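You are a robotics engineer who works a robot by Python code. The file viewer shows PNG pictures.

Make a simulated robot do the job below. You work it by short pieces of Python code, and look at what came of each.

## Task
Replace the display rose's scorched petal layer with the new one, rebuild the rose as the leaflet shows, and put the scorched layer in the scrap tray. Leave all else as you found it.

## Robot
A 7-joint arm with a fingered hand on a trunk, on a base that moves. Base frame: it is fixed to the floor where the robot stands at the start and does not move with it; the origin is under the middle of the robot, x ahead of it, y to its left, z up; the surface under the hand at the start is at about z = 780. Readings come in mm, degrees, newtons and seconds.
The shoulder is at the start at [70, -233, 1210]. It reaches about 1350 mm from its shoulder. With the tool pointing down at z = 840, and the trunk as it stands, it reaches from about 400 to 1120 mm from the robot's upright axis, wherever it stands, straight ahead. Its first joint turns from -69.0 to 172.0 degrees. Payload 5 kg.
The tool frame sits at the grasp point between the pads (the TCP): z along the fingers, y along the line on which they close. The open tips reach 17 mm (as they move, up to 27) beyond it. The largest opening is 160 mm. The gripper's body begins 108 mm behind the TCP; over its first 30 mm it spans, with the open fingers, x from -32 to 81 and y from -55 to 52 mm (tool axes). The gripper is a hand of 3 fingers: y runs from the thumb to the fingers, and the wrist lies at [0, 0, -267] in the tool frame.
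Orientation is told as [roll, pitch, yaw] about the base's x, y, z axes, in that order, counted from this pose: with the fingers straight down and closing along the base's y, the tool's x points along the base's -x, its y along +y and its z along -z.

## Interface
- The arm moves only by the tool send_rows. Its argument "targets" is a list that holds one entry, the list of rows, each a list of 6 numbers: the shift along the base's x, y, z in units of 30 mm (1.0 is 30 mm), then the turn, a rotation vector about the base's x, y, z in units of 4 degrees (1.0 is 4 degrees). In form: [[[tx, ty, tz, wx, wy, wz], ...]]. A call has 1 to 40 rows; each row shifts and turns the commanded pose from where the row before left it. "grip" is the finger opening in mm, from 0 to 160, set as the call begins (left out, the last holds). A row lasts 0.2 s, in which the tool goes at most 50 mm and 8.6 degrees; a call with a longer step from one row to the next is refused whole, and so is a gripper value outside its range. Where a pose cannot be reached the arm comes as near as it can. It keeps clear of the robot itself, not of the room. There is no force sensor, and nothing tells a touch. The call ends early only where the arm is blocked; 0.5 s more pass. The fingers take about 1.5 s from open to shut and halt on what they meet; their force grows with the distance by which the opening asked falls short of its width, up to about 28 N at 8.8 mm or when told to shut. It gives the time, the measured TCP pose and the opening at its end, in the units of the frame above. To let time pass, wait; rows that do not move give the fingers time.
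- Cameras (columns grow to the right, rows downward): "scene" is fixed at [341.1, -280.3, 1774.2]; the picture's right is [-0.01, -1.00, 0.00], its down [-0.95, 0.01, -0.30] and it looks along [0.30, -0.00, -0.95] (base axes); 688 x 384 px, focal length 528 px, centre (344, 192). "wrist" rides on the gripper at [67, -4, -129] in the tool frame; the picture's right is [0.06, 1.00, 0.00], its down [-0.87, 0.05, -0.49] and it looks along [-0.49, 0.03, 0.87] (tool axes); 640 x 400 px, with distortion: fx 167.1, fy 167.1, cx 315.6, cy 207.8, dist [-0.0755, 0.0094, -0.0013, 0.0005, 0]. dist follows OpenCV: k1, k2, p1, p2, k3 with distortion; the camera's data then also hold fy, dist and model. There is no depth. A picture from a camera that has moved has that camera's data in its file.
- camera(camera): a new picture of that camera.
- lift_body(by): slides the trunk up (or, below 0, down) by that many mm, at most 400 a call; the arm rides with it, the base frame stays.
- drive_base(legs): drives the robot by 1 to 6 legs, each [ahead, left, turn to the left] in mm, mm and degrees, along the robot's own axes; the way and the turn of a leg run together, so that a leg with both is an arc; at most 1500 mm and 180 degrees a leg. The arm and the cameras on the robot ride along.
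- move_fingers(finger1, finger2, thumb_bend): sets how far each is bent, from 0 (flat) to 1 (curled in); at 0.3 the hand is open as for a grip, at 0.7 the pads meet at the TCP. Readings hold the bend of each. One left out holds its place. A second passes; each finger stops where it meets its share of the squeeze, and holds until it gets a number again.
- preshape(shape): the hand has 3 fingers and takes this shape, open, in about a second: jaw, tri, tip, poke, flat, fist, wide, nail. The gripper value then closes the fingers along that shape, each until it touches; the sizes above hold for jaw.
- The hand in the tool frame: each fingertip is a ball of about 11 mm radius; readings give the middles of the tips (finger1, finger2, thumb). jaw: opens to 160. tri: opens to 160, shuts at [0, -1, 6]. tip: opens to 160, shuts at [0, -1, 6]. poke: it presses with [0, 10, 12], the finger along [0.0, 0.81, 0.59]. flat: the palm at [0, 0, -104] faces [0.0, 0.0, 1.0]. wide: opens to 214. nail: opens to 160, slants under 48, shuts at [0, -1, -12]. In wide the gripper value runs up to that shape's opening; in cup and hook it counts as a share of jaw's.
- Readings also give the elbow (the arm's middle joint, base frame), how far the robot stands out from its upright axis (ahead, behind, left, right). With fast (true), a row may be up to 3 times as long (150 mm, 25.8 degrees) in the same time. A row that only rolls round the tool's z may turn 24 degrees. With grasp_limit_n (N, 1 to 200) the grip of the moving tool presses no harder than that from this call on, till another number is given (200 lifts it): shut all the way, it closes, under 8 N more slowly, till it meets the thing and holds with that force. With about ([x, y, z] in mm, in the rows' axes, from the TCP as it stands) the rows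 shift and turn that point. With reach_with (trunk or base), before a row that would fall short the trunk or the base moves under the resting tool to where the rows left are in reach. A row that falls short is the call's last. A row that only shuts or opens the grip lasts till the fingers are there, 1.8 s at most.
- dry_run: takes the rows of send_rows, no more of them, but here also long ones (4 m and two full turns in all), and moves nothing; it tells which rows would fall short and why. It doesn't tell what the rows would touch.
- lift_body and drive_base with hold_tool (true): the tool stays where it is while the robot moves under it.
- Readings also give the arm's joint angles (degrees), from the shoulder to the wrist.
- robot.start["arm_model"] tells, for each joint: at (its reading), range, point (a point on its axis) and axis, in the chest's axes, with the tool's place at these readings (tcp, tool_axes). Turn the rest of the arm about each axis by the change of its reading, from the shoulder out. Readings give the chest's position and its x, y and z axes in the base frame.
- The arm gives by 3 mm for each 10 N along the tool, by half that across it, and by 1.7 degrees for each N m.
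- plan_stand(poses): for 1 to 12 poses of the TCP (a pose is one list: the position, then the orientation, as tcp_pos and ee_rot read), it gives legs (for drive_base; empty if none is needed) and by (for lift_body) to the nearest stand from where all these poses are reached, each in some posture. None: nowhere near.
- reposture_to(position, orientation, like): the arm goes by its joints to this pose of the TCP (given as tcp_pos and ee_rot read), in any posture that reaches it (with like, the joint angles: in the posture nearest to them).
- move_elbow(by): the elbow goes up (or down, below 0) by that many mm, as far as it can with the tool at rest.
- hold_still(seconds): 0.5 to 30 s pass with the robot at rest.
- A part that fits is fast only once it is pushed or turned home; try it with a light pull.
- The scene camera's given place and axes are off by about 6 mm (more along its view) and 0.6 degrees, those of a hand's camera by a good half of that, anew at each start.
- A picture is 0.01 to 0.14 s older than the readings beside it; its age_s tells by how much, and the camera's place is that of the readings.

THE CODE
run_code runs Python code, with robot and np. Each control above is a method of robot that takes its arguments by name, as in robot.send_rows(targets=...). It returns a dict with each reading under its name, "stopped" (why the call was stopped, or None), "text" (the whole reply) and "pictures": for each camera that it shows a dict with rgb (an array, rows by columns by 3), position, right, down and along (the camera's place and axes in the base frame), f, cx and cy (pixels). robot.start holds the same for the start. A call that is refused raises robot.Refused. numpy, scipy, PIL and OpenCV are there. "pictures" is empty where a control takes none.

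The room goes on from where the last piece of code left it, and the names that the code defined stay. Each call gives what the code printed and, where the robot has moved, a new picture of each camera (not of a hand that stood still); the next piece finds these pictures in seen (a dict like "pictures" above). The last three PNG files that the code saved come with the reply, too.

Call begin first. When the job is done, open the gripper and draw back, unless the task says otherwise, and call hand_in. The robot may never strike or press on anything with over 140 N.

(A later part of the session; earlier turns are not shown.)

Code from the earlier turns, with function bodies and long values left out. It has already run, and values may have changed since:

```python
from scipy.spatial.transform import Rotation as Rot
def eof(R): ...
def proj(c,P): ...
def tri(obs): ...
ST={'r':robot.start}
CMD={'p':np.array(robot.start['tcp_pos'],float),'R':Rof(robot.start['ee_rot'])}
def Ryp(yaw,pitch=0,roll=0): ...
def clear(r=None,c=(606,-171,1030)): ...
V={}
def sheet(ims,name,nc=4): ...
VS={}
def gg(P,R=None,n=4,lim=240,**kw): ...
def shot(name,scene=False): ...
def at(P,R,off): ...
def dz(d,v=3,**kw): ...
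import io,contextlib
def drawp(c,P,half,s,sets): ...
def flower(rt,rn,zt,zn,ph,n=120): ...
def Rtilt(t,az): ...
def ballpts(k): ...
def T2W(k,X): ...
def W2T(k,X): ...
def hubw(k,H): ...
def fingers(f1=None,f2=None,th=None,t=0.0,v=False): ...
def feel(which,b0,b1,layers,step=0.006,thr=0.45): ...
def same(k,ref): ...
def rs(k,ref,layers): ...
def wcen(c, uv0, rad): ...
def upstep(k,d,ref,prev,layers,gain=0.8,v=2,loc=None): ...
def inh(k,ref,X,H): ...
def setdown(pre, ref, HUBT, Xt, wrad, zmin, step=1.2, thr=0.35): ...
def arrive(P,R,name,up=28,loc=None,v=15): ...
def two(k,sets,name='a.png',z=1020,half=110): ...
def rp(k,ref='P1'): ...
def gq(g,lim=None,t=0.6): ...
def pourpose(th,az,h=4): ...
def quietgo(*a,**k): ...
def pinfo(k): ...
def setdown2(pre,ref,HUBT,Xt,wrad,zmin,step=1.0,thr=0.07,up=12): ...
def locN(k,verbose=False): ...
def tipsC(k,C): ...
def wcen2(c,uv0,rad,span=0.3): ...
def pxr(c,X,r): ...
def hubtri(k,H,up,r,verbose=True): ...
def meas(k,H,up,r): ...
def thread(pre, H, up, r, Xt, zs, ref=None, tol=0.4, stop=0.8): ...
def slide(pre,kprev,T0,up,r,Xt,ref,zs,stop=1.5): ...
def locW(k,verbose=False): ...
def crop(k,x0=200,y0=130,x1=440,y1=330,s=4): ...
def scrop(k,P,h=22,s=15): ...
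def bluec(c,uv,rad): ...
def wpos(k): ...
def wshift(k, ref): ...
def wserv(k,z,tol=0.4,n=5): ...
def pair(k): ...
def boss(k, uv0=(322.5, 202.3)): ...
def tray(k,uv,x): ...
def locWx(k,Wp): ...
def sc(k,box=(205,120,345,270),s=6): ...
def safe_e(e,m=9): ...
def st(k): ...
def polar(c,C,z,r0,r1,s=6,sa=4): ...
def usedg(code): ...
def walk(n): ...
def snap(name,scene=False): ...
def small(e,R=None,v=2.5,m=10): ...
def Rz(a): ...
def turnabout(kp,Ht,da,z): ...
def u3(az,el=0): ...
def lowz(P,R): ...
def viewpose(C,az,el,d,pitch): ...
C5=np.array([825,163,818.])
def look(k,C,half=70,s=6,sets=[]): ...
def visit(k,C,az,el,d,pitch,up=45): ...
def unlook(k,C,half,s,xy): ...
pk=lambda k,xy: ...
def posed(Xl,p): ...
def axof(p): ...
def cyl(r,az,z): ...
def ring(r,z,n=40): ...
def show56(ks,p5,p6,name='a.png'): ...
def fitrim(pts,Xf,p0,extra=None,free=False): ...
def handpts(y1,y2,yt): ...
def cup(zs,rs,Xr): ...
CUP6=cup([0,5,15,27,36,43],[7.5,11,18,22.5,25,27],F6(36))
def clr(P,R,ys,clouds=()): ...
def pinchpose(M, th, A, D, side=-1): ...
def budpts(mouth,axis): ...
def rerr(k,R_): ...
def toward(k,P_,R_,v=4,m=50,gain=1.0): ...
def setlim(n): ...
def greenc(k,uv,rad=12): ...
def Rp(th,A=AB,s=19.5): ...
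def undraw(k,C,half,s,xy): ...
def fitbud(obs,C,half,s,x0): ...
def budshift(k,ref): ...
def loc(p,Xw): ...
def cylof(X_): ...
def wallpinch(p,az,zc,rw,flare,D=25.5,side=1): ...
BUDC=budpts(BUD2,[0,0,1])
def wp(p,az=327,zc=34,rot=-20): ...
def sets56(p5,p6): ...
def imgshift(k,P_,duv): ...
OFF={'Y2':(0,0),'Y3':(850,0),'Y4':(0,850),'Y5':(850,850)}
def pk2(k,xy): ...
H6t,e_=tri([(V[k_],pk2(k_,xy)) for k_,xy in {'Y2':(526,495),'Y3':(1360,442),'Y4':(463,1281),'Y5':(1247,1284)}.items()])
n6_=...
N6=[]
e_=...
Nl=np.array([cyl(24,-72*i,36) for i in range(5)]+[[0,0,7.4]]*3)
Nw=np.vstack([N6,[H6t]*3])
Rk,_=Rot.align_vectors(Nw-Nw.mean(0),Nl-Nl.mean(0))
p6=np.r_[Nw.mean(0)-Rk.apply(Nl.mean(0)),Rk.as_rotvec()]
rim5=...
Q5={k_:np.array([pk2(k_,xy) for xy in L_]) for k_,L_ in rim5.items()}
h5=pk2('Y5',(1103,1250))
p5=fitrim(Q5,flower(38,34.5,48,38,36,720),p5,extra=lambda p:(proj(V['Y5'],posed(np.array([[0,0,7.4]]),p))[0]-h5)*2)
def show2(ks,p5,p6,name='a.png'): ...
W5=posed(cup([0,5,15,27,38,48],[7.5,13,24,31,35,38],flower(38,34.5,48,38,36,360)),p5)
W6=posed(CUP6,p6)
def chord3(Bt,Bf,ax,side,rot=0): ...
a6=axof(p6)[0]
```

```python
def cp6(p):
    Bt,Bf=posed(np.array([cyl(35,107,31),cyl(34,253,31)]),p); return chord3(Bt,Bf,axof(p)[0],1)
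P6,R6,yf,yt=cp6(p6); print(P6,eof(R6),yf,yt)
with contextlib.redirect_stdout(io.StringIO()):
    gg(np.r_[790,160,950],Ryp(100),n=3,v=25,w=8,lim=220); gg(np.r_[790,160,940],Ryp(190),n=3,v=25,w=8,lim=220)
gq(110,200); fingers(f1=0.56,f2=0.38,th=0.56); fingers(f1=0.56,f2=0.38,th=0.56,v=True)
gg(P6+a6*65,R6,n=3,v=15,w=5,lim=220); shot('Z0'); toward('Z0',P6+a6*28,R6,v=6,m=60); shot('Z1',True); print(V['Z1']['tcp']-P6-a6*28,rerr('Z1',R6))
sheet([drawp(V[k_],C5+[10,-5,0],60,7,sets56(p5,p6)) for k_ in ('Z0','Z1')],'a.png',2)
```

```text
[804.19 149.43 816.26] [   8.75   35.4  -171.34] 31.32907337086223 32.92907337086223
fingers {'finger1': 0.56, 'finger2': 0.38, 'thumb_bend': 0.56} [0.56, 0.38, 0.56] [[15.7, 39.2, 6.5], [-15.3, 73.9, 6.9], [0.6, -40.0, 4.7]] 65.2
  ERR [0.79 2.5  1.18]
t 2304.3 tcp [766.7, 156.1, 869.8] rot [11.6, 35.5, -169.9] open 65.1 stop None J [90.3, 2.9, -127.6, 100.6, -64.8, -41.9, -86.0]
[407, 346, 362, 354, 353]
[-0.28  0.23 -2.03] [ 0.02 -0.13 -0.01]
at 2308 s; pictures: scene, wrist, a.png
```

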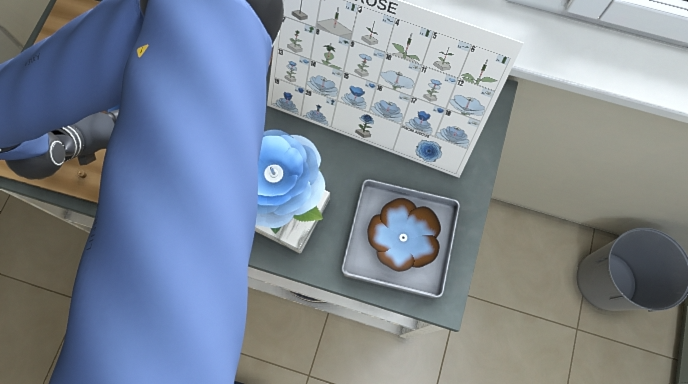

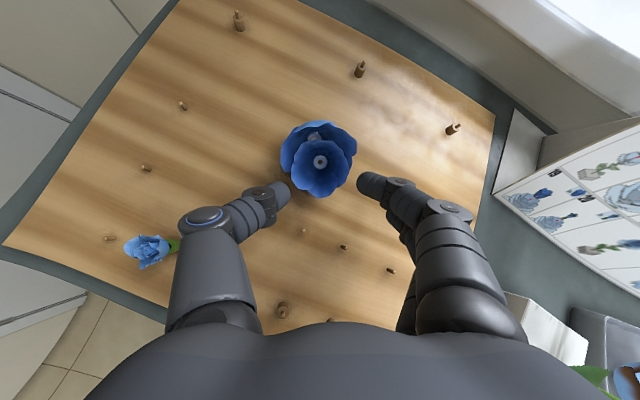

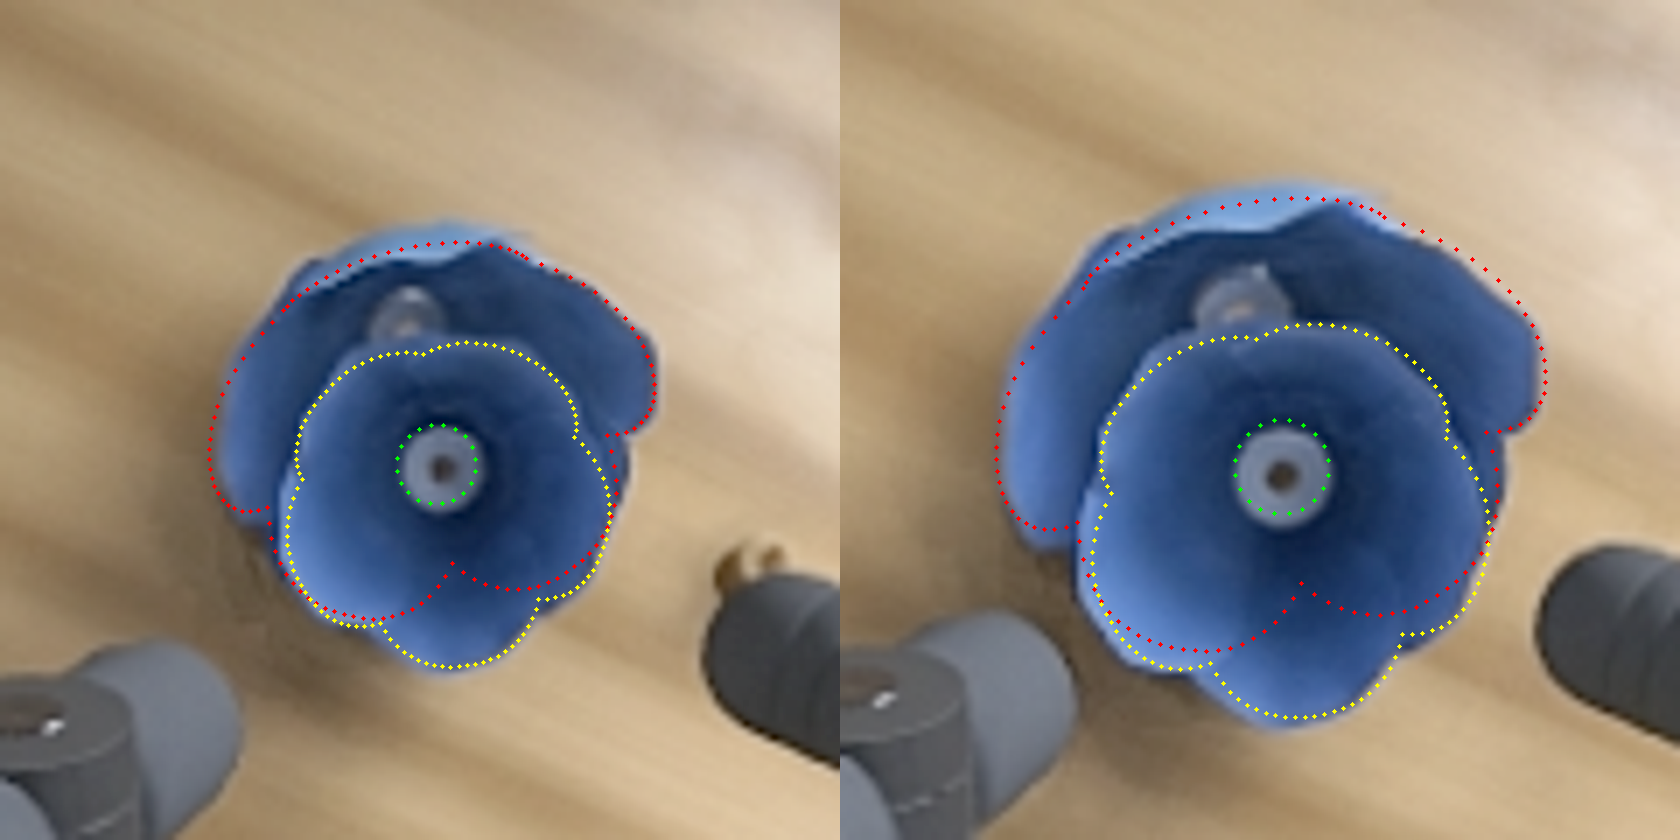

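```python
sh=imgshift('Z1',H6t,(0.0,1.2)); p5n=p5.copy(); p6n=p6.copy(); p5n[:3]+=sh; p6n[:3]+=sh
P6,R6,yf,yt=cp6(p6n); setlim(4)
toward('Z1',P6+a6*12,R6,v=3,m=25); shot('Z2'); toward('Z2',P6+a6*4,R6,v=2,m=12); shot('Z3'); toward('Z3',P6,R6,v=1.5,m=8); shot('Z4')
print(V['Z4']['tcp']-P6,cylof(loc(p6n,ballpts('Z4'))))
ims=[drawp(V[k_],C5+[10,-5,0],55,6,sets56(p5n,p6n)) for k_ in ('Z3','Z4')]
for a_,b_ in ((0.58,0.58),(0.597,0.597),(0.615,0.607),(0.655,0.617)):
    r=fingers(f1=a_,th=b_); snap('Z5'); same('Z5','Z4'); print(r['bend'],r['fingertips'],cylof(loc(p6n,ballpts('Z5')))[[0,2]].tolist()); ims.append(drawp(V['Z5'],C5+[10,-5,0],55,6,sets56(p5n,p6n)))
sheet(ims,'a.png',3)
```

```text
[0.16 0.11 0.33] [[ 41.8 255.   30.2]
 [ 83.1 234.   30. ]
 [ 40.9 100.8  32.1]]
[0.57, 0.38, 0.57] [[15.7, 37.1, 6.0], [-15.3, 73.9, 6.9], [0.0, -37.5, 5.2]] [[39.7, 254.9, 30.7], [38.9, 103.1, 31.6]]
[0.59, 0.38, 0.59] [[14.7, 32.9, 6.2], [-15.3, 73.9, 6.9], [0.4, -34.9, 4.7]] [[35.6, 253.1, 30.5], [36.4, 104.3, 32.1]]
[0.59, 0.38, 0.6] [[15.0, 31.7, 7.0], [-15.3, 73.9, 6.9], [0.2, -32.1, 4.7]] [[34.3, 253.4, 29.7], [34.0, 106.8, 32.1]]
[0.58, 0.38, 0.61] [[15.1, 34.0, 9.5], [-15.3, 73.9, 6.9], [0.2, -30.2, 4.8]] [[36.6, 253.8, 27.2], [32.4, 108.5, 32.0]]
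at 2317 s; pictures: scene, wrist, a.png
```

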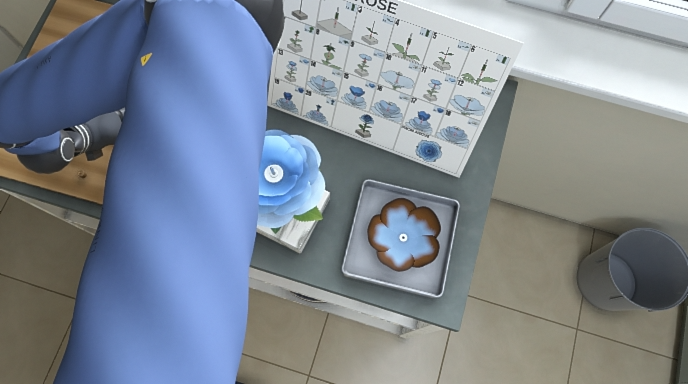

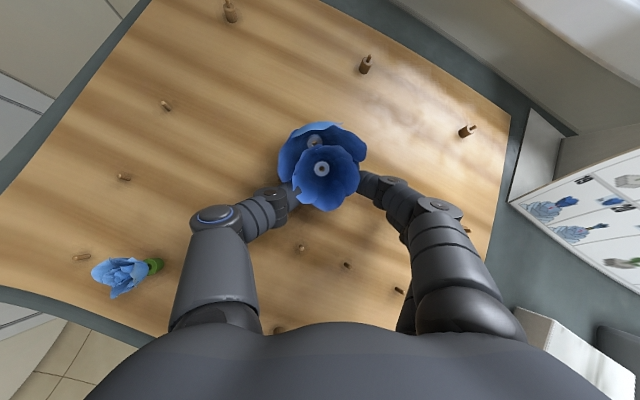

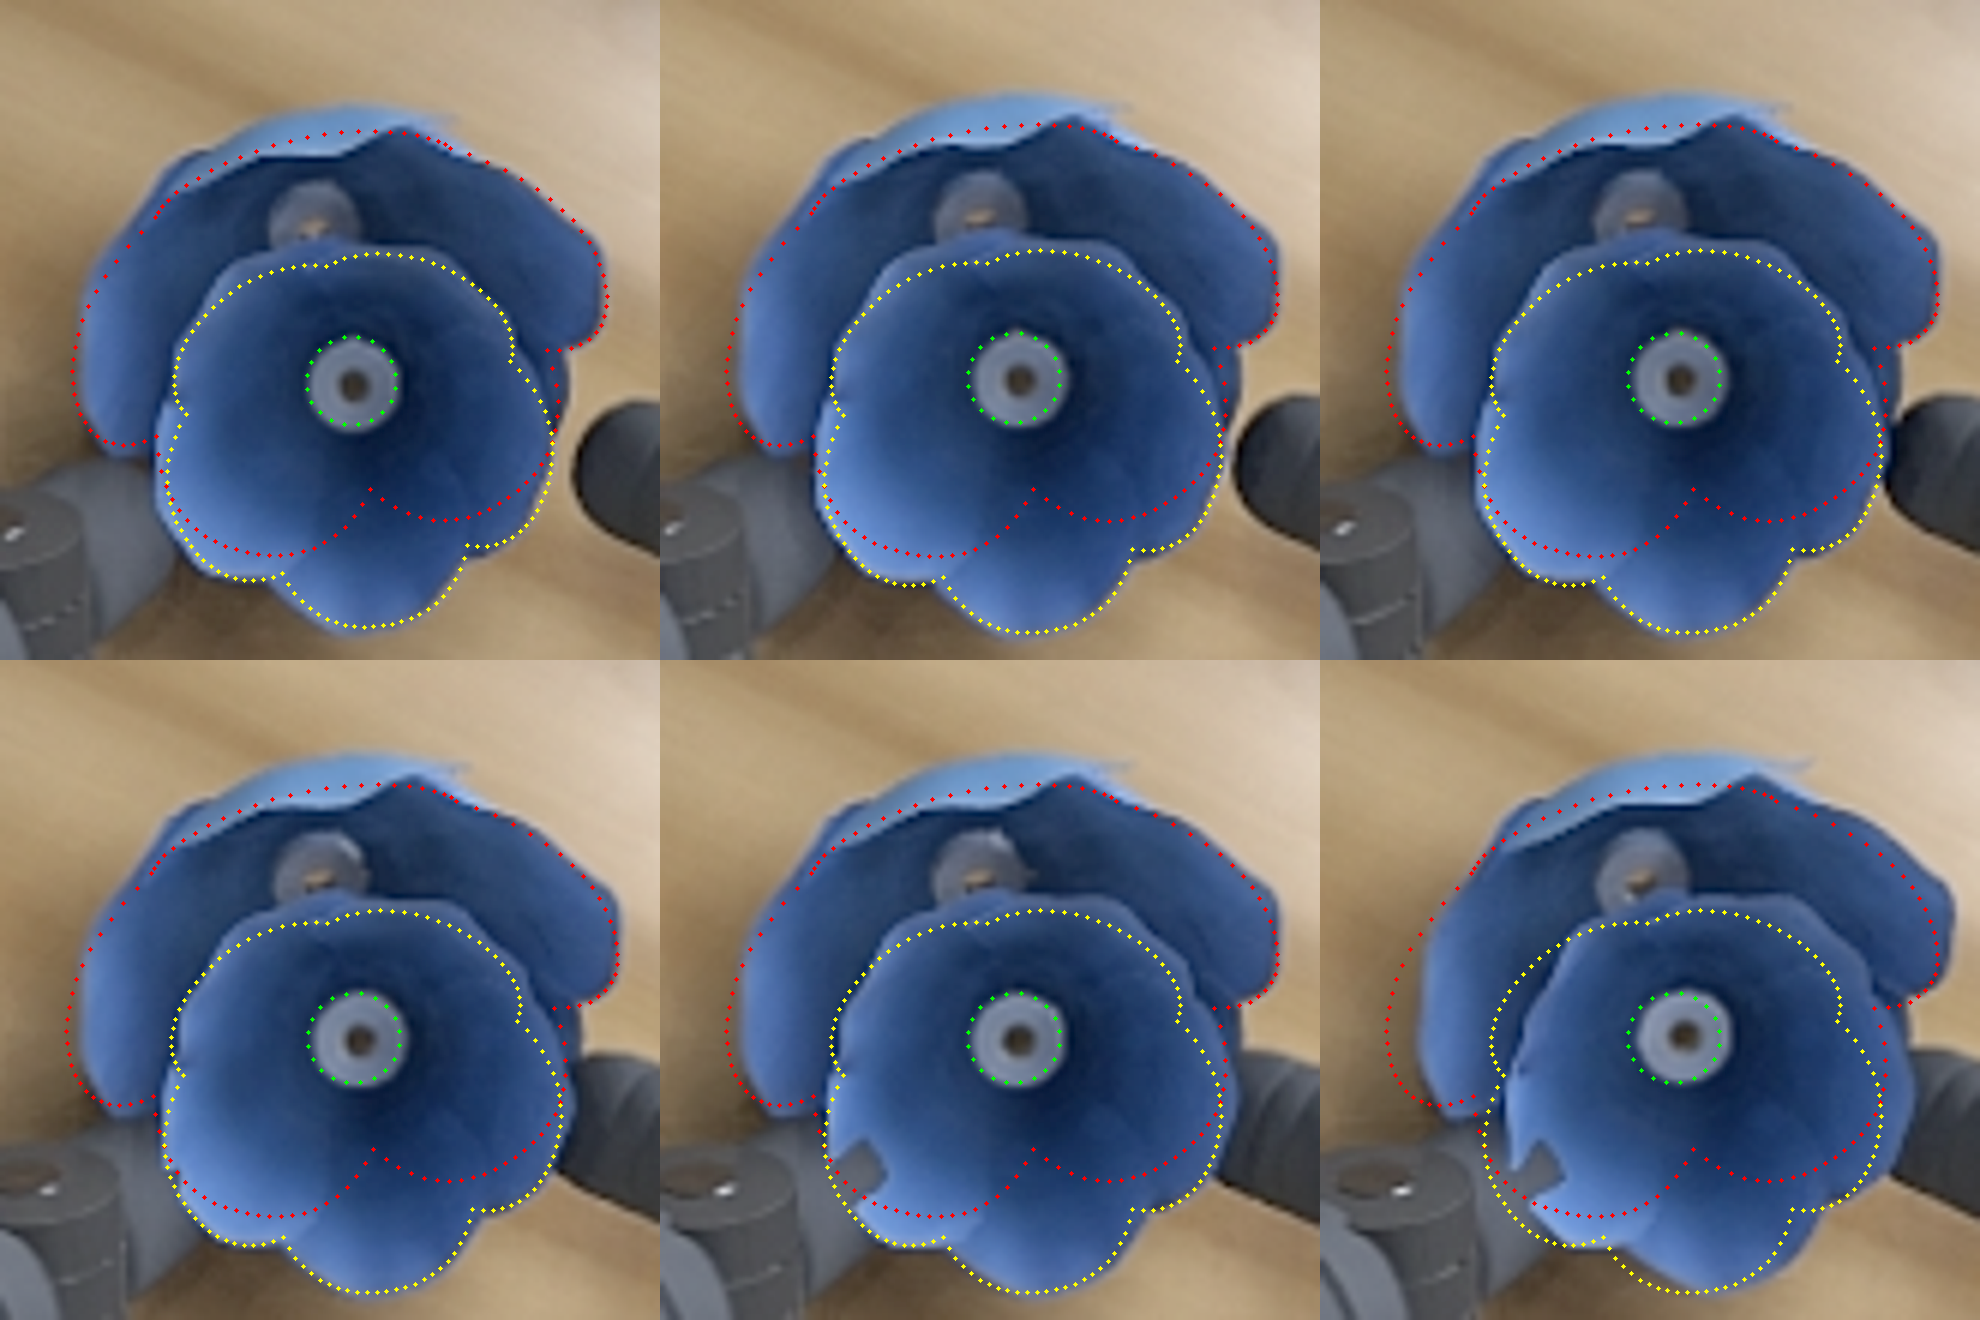

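```python
dout=a6+axof(p5)[0]; dout/=np.linalg.norm(dout); shot('Z6'); q6=wcen2(V['Z6'],(321.5,169),8.3)[0]; ims=[crop('Z6',255,110,385,240,5)]; print(q6)
for i,d_ in enumerate((5,9,10)):
    small(dout*d_,v=1.5); k_='Z%d'%(7+i); shot(k_); dq=wcen2(V[k_],q6,8.3)[0]-q6; print(dq,ST['r']['fingertips']); ims.append(crop(k_,255,110,385,240,5))
    if np.abs(dq).max()>2: break
sheet(ims,'a.png',2)
```

```text
[321.39 168.02]
[0.24 0.41] [[15.1, 34.0, 9.5], [-15.3, 73.9, 6.9], [-0.2, -29.3, 5.1]]
[0.23 0.4 ] [[15.1, 34.0, 9.5], [-15.3, 73.9, 6.9], [-0.2, -29.3, 5.1]]
[0.2  0.43] [[15.1, 34.0, 9.5], [-15.3, 73.9, 6.9], [-0.2, -29.3, 5.1]]
at 2324 s; pictures: scene, wrist, a.png
```

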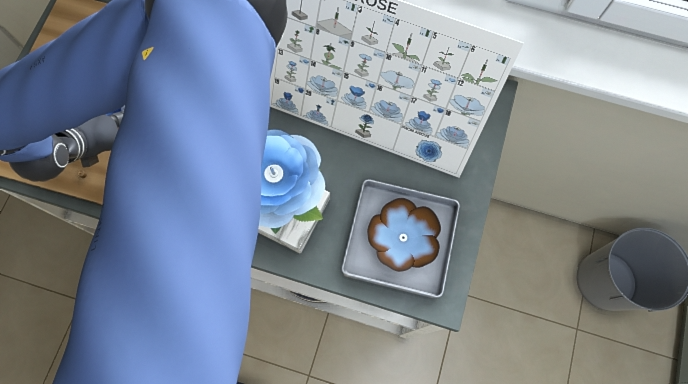

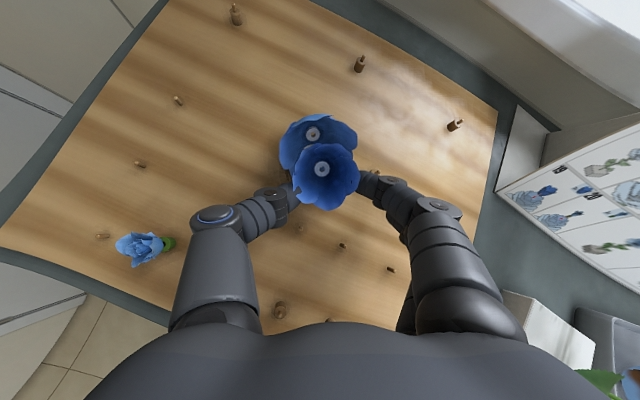

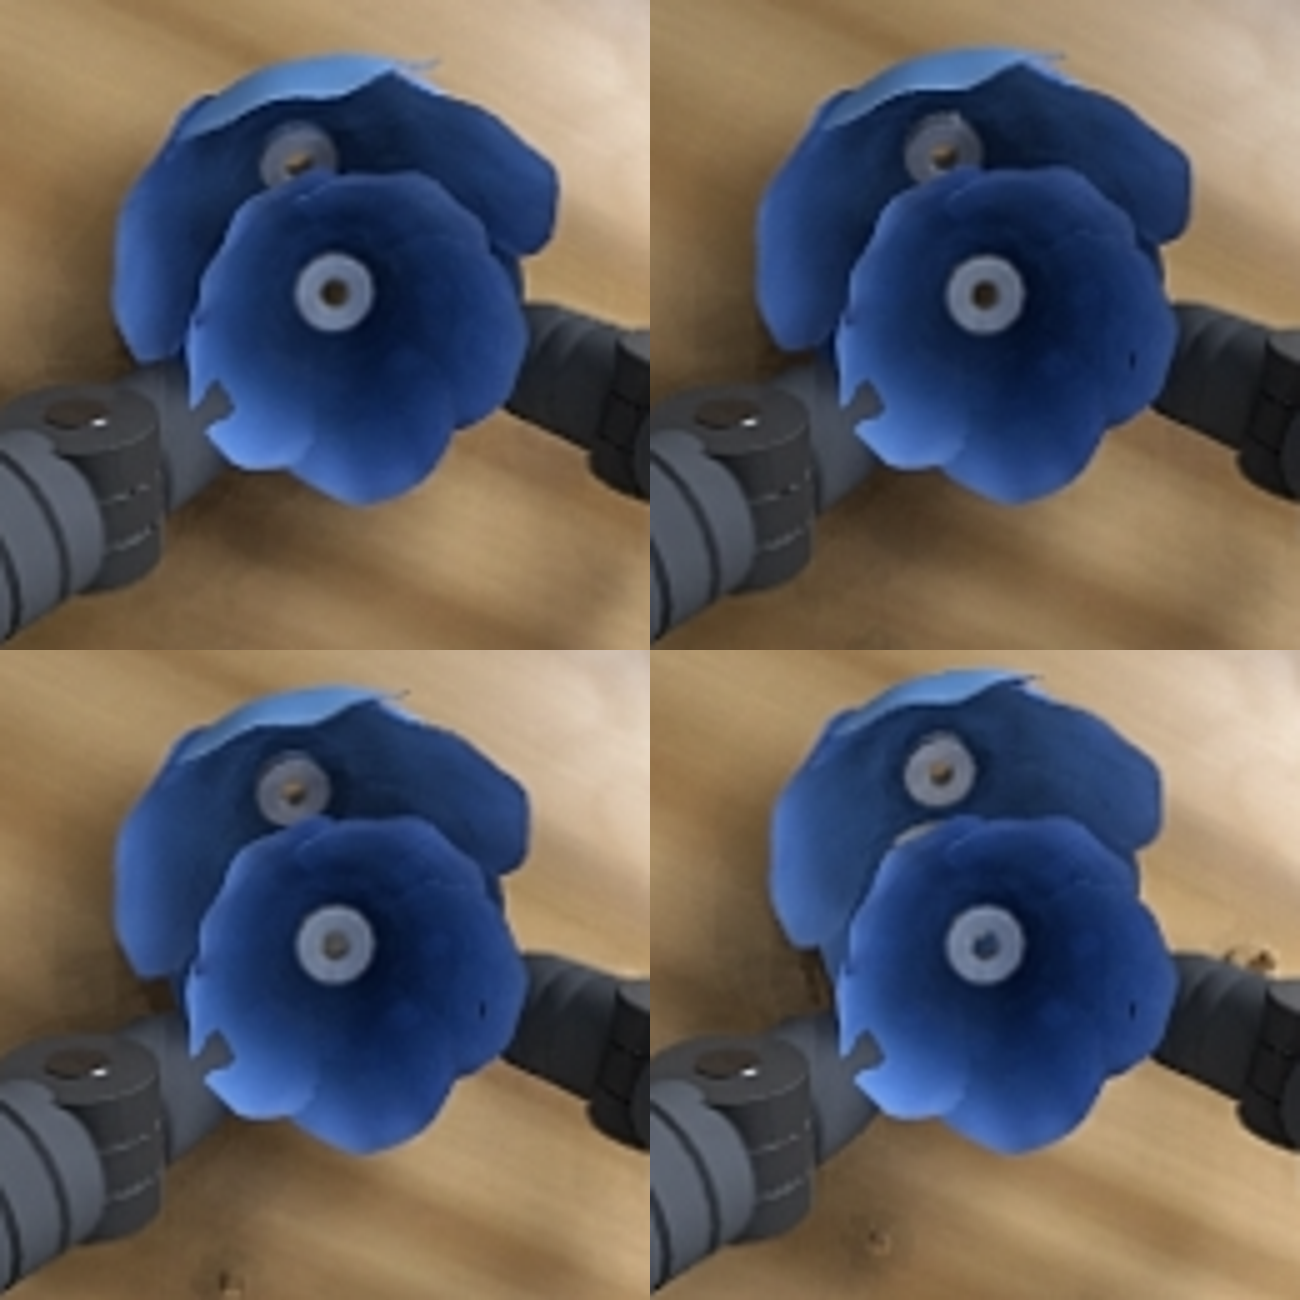

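```python
quietgo(CMD['p']+dout*22+[0,0,15],None,v=4); shot('Z10')
Rl=V['Z4']['R'].T@Rot.from_rotvec(p6n[3:6]).as_matrix(); h6=np.r_[W2T('Z4',p6n[:3])[0],Rot.from_matrix(Rl).as_rotvec()]; print(h6,Rl[:,2])
def toW(k,h): return np.r_[T2W(k,h[:3])[0],Rot.from_matrix(V[k]['R']@Rot.from_rotvec(h[3:6]).as_matrix()).as_rotvec()]
def toT(k,p): return np.r_[W2T(k,p[:3])[0],Rot.from_matrix(V[k]['R'].T@Rot.from_rotvec(p[3:6]).as_matrix()).as_rotvec()]
def upright(h,R_): return Rot.align_vectors([[0,0,1]],[R_@axof(h)[0]])[0].as_matrix()@R_
SP6=np.array([846,358,787.]); Ru=upright(h6,CMD['R'])
gg(at(np.r_[800,230,850],Ru,h6[:3]),Ru,n=3,v=10,w=3,lim=220); gg(at(SP6+[0,0,25],Ru,h6[:3]),None,n=2,v=12,lim=220)
shot('AA0',True); print(wcen2(V['AA0'],q6,8.3)[0]-q6,eof(V['AA0']['R']))
F6b=lambda ph: flower(28,26,43,36,ph)
pw=toW('AA0',h6); st_=[(posed(F6b(36),pw),(255,255,0)),(posed(ring(7.5,7.4,20),pw),(0,255,0))]; Cq=posed(np.array([[0,0,25.]]),pw)[0]
sheet([drawp(V['AA0'],Cq,45,10,st_),drawp(VS['AA0'],Cq,30,15,st_)],'a.png',2)
```

```text
[17.23 -2.58 36.72  3.12 -0.36 -0.01] [-0.  0. -1.]
t 2330.2 tcp [784.4, 225.2, 886.4] rot [2.0, 0.1, -173.5] open 49.8 stop None J [87.8, 2.8, -112.7, 77.5, -69.0, 1.5, -111.0]
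[387, 375, 463, 449, 441]
t 2333.4 tcp [830.0, 354.1, 848.0] rot [2.1, 0.0, -173.4] open 49.9 stop None J [83.2, -14.3, -115.8, 50.1, -68.7, 8.5, -119.1]
[401, 401, 590, 583, 580]
[0.07 0.28] [   2.07    0.17 -173.43]
at 2334 s; pictures: scene, wrist, a.png
```

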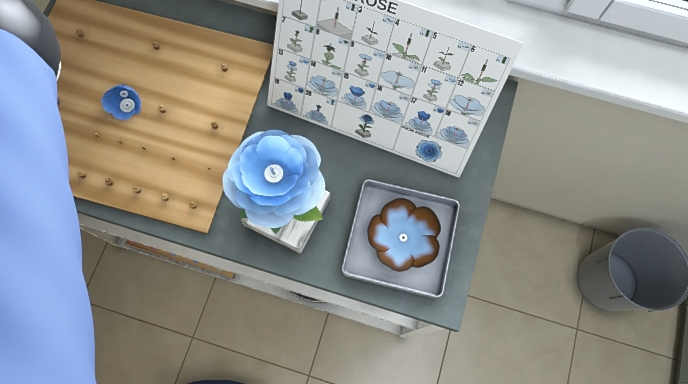

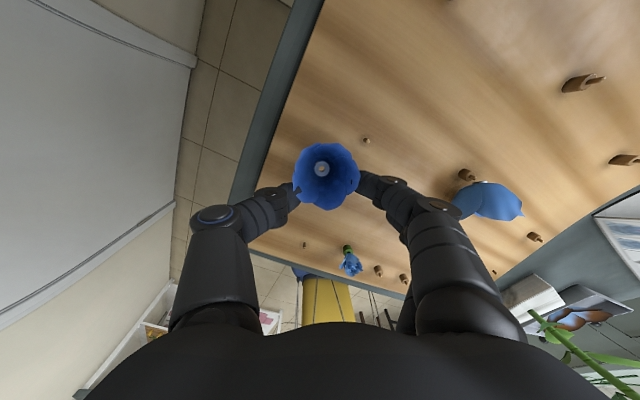

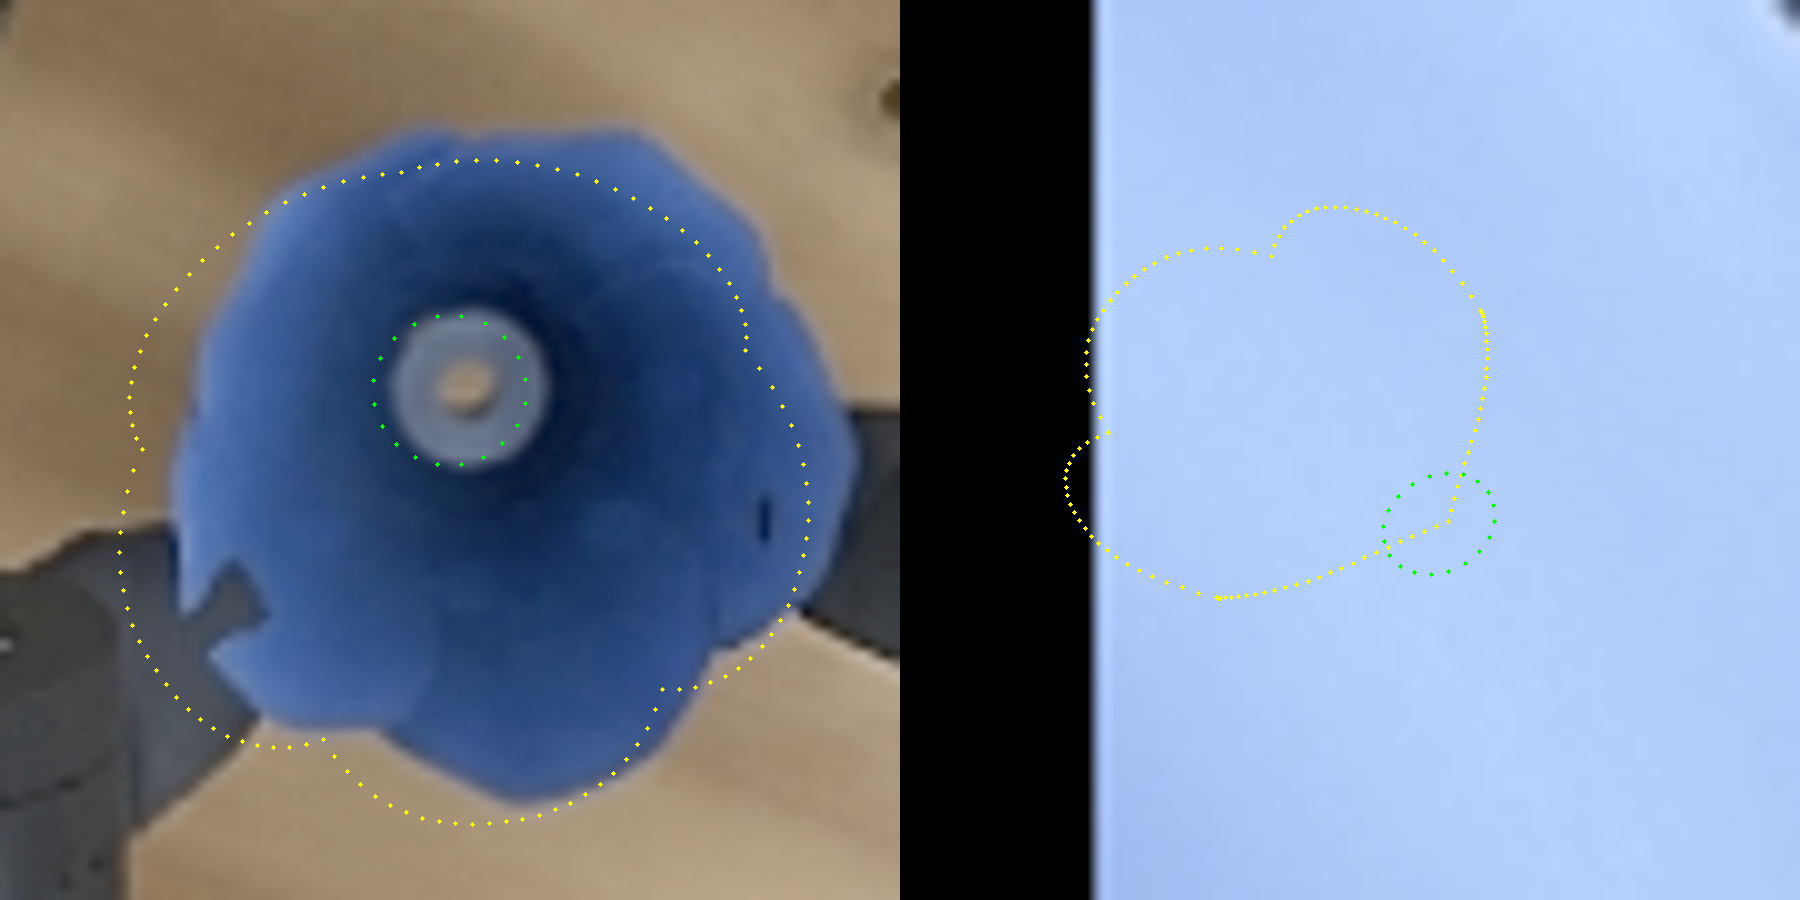

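```python
pts=[(430,128),(520,135),(630,130),(700,180),(760,245),(775,295),(830,375),(857,455),(840,550),(800,610),(712,652),(660,750),(590,785),(520,805),(450,775),(380,735),(290,725),(210,655),(180,600),(170,480),(200,350),(250,250),(300,180)]
Qh={'AA0':np.array([undraw('AA0',Cq,45,10,xy) for xy in pts])}; qh=undraw('AA0',Cq,45,10,(470,385))
pw2=fitrim(Qh,flower(28,26,43,36,36,720),pw,extra=lambda p:np.r_[(proj(V['AA0'],posed(np.array([[0,0,7.4]]),p))[0]-qh)*4,(p[2]-pw[2])*1.5]); print(pw2-pw,axof(pw2))
h6=toT('AA0',pw2); X6n=posed(F6b(36),h6); print(h6,axof(h6))
Ru=upright(h6,V['AA0']['R']); e_=at(SP6+[0,0,6],Ru,h6[:3])-V['AA0']['tcp']; assert np.abs(e_).max()<30
quietgo(CMD['p']+e_,Ru@V['AA0']['R'].T@CMD['R'],v=3,w=2); shot('AA1'); print(hubw('AA1',h6[:3])-SP6,axof(toW('AA1',h6))[1:])
q6=wcen2(V['AA1'],q6,8.3)[0]; Xr=T2W('AA1',X6n); Hr6=hubw('AA1',h6[:3])
for i in range(10):
    small([0,0,-1],v=1,m=2); shot('AA2'); o_=inh('AA2','AA1',Xr,Hr6); dq=wcen2(V['AA2'],q6,8.3)[0]-q6; h_=hubw('AA2',h6[:3])-SP6; print(h_,o_,dq)
    if np.abs(dq).max()>0.12 or o_[0]>0.35 or h_[2]<-2: break
sheet([crop(k_,270,120,380,230,7) for k_ in ('AA1','AA2')],'a.png',2)
```

```text
rms 0.8232558520884228
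[ 0.33 -1.59 -0.91  0.06  0.05  0.05] (array([ 0.05, -0.01,  1.  ]), np.float64(3.0418207253871854), np.float64(349.206846794342))
[17.38 -1.   37.68 -3.05  0.43 -0.07] (array([ 0.05,  0.05, -1.  ]), np.float64(175.71907856953362), np.float64(44.09131622186301))
[-0.57  0.92  5.25] (np.float64(0.09638572045207454), np.float64(324.334216393847))
[-0.81  1.16  4.87] [  0.01 162.71   0.02 119.  ] [-0.03 -0.02]
[-0.28  1.16  2.56] [  0.01 174.08   0.01 119.  ] [-0.03  0.01]
[-2.08  1.    2.17] [  0.01 197.11   0.02 118.  ] [-0.01 -0.02]
[-1.54  0.87  0.72] [  0.01 178.72   0.03 118.  ] [-0.02 -0.01]
[-0.27  0.75 -0.28] [  0.02 162.03   0.03 118.  ] [-0.   -0.01]
[-1.02  1.   -0.79] [  0.03 253.59   0.12 117.  ] [ 0.12 -0.08]
at 2343 s; pictures: scene, wrist, a.png
```

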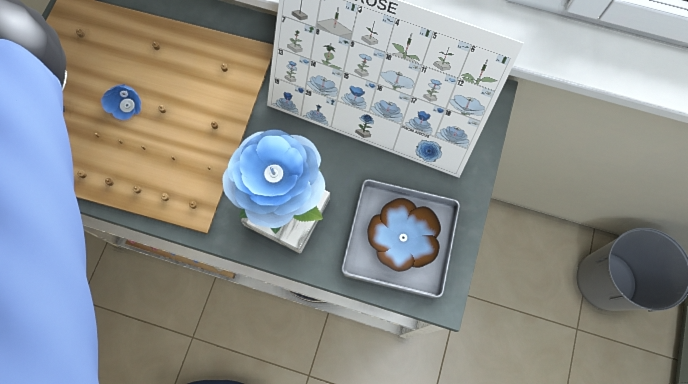

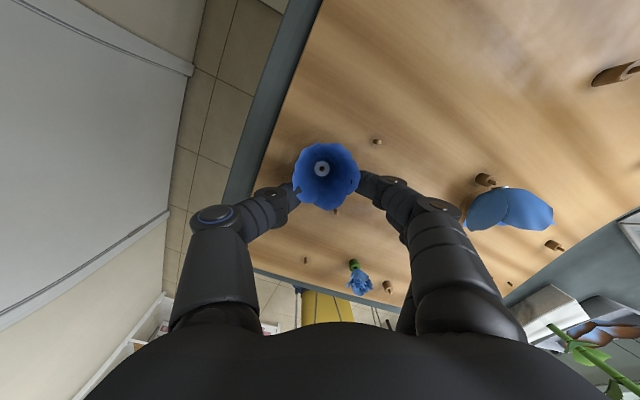

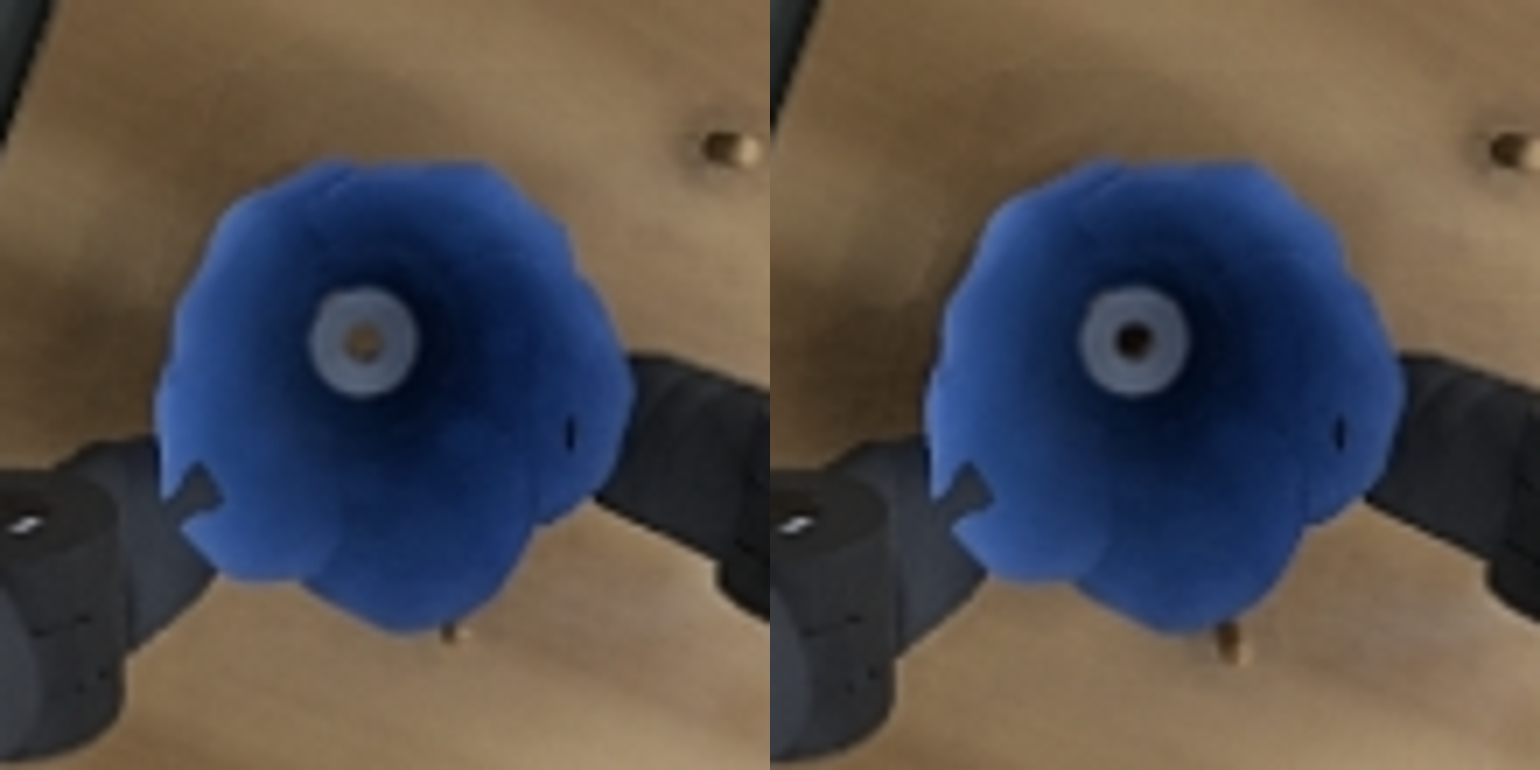

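```python
L6REL={'k':'AA2','tcp':V['AA2']['tcp'].copy(),'R':V['AA2']['R'].copy(),'h':h6.copy(),'q':q6.copy()}
fingers(f1=0.57,th=0.595,t=0.5,v=True); shot('AA3'); print(inh('AA3','AA1',Xr,Hr6),wcen2(V['AA3'],q6,8.3)[0]-q6)
fingers(f1=0.53,th=0.55,t=0.5,v=True); shot('AA4'); print(inh('AA4','AA1',Xr,Hr6),wcen2(V['AA4'],q6,8.3)[0]-q6)
fingers(f1=0.48,th=0.49); small([0,0,10],v=3); dz(50,v=10,quiet=True); gq(150,200)
sheet([crop(k_,270,120,380,230,7) for k_ in ('AA3','AA4')],'b.png',2)
with contextlib.redirect_stdout(io.StringIO()):
    gg(np.r_[810,170,950],Ryp(150),n=3,v=25,w=8,lim=220); gg(np.r_[800,160,950],Ryp(15),n=4,v=25,w=8,lim=220)
shot('AB0',True); print(clear())
C5=np.array([838,157,815.])
visit('AB1',C5,190,62,130,-35); visit('AB2',C5,140,48,120,-45)
with contextlib.redirect_stdout(io.StringIO()):
    gg(CMD['p']+[0,0,60],None,n=1,v=15); gg(np.r_[790,150,950],Ryp(15),n=4,v=25,w=6)
sheet([look(k_,C5,85,5,[(posed(flower(38,34.5,48,38,36),p5),(255,0,0)),(posed(ring(7.5,7.4,20),p5),(255,0,255))]) for k_ in ('AB1','AB2')],'a.png',2)
```

```text
fingers {'finger1': 0.57, 'thumb_bend': 0.595} [0.56, 0.38, 0.59] [[14.8, 38.6, 5.9], [-15.3, 73.9, 6.9], [-0.6, -33.9, 3.7]] 59.1
[  0.51  80.15   0.11 109.  ] [ 0.23 -0.36]
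fingers {'finger1': 0.53, 'thumb_bend': 0.55} [0.53, 0.38, 0.55] [[14.7, 44.2, 5.9], [-15.3, 73.9, 6.9], [0.2, -42.2, 5.0]] 72.2
[ 0.41 73.11 -0.18 91.  ] [ 0.23 -0.36]
  ERR [ 1.39 -0.04 -3.51]
[413, 385, 426, 406, 386]
AB1 [780.49 143.28 928.14] [80.2, 15.3, -112.6, 85.8, -41.7, -35.7, 50.3] [332, 262, 343, 353, 370]
AB2 [773.92 205.07 902.74] [86.3, -5.5, -127.0, 74.0, -77.9, -32.5, 126.6] [371, 357, 435, 424, 419]
at 2383 s; pictures: scene, wrist, b.png, a.png
```

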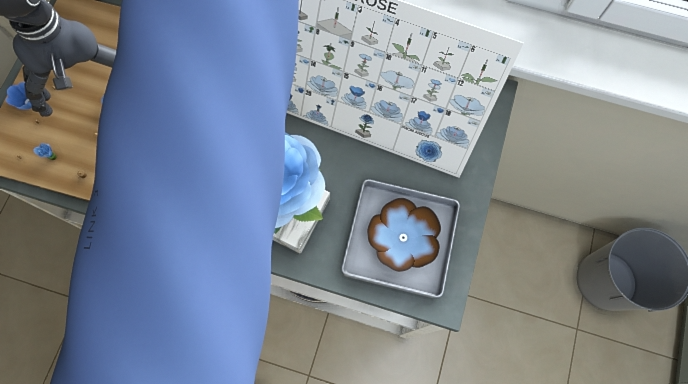

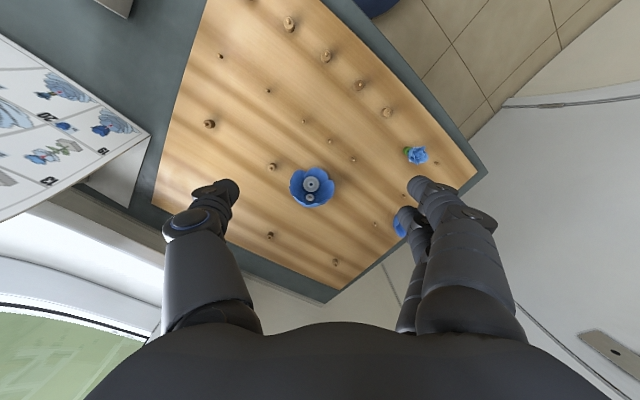

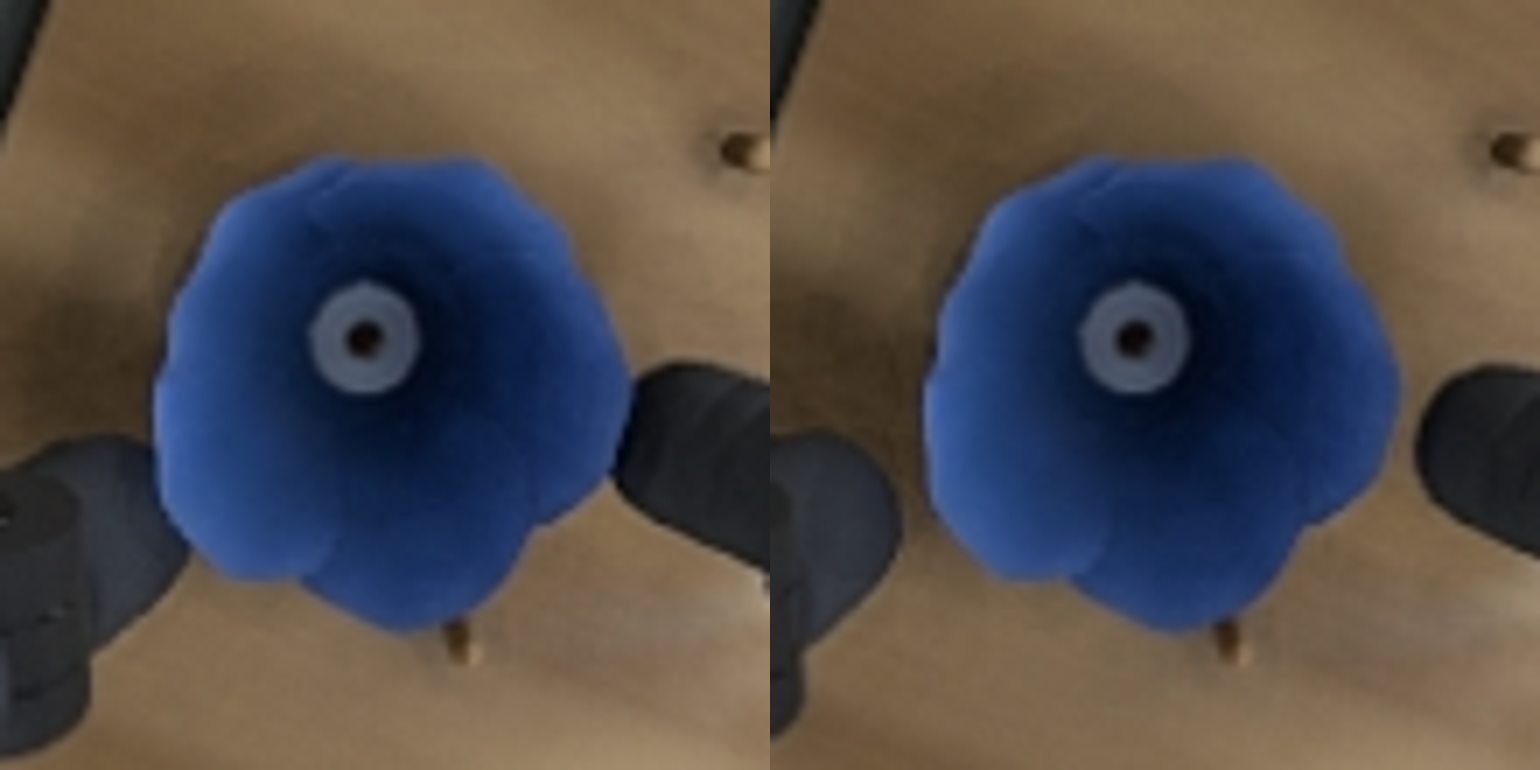

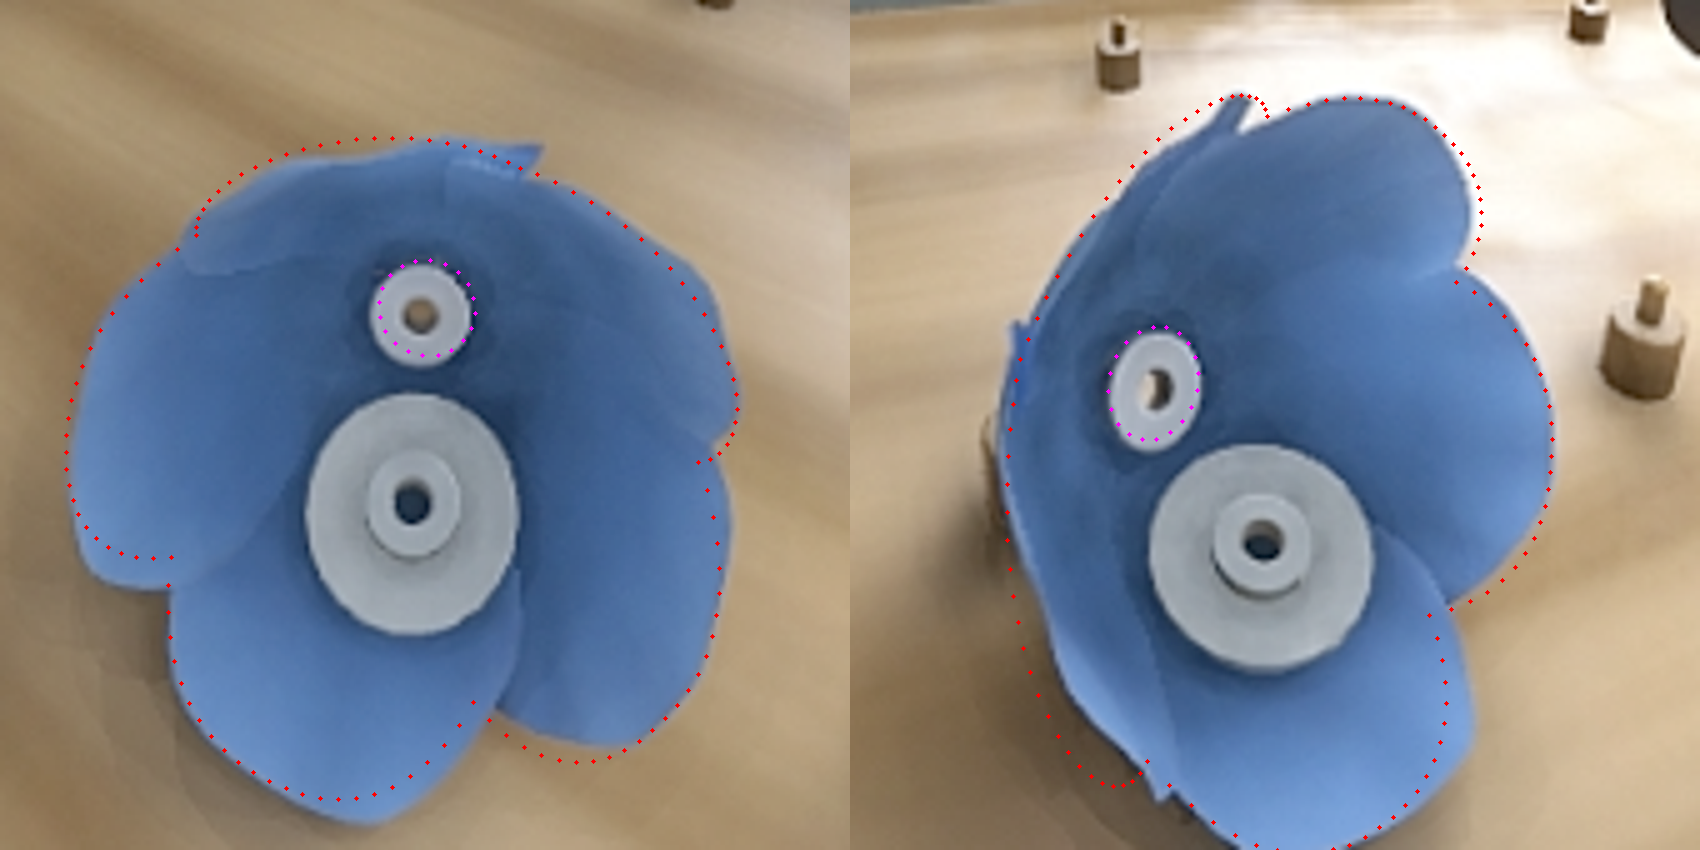

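```python
a5,t5,az5=axof(p5); R5=Rtilt(t5,az5)@Ryp(az5); P5=at(p5[:3]+a5*29,R5,[0,0.4,5.6])
L6C=CUP6+hubw('AA2',h6[:3])
for d_ in (0,10,20,35): print(d_,clr(P5+a5*d_,R5,(52,52,54),(W5,BUDC,L6C)))
print(clr(P5,R5,(39,39,41),(W5,)))
with contextlib.redirect_stdout(io.StringIO()):
    gg(np.r_[790,160,950],Ryp(100),n=3,v=25,w=8,lim=220); gg(np.r_[790,160,940],Ryp(189),n=3,v=25,w=8,lim=220)
gq(84,200); print(ST['r']['fingertips'],ST['r']['elbow'],clear())
gg(P5+a5*60+[0,0,25],R5,n=4,v=15,w=5,lim=220); shot('AC0'); toward('AC0',P5+a5*35,R5,v=6,m=60); shot('AC1',True); print(V['AC1']['tcp']-P5-a5*35,rerr('AC1',R5),clear())
def sets5(p): return [(posed(flower(38,34.5,48,38,36),p),(255,0,0)),(posed(ring(7.5,7.4,20),p),(255,0,255))]
sheet([drawp(V[k_],C5+[5,0,0],60,7,sets5(p5)) for k_ in ('AC0','AC1')],'a.png',2)
```

```text
0 [  4.9  -4.7   8.   59.2 107.2]
10 [ 10.    0.9   5.8  56.8 110.3]
20 [ 15.    6.4   4.5  55.8 113.4]
35 [ 22.6  16.1  11.6  56.2 118.4]
[ 4.9  4.6 -4.4]
[[15.2, 52.7, 5.7], [-14.8, 53.1, 5.9], [0.1, -54.7, 5.8]] [622.3, -158.3, 1526.3] [488, 433, 426, 405, 383]
  ERR [-1.41  2.23 -0.86]
t 2398.1 tcp [784.3, 152.4, 873.5] rot [4.3, 59.8, -168.4] open 84.3 stop None J [90.1, 9.3, -131.8, 109.8, -46.5, -73.0, -96.4]
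[348, 248, 303, 306, 310]
[ 0.23 -0.31 -0.35] [-0.32  0.19  0.11] [360, 229, 273, 298, 311]
at 2402 s; pictures: scene, wrist, a.png
```

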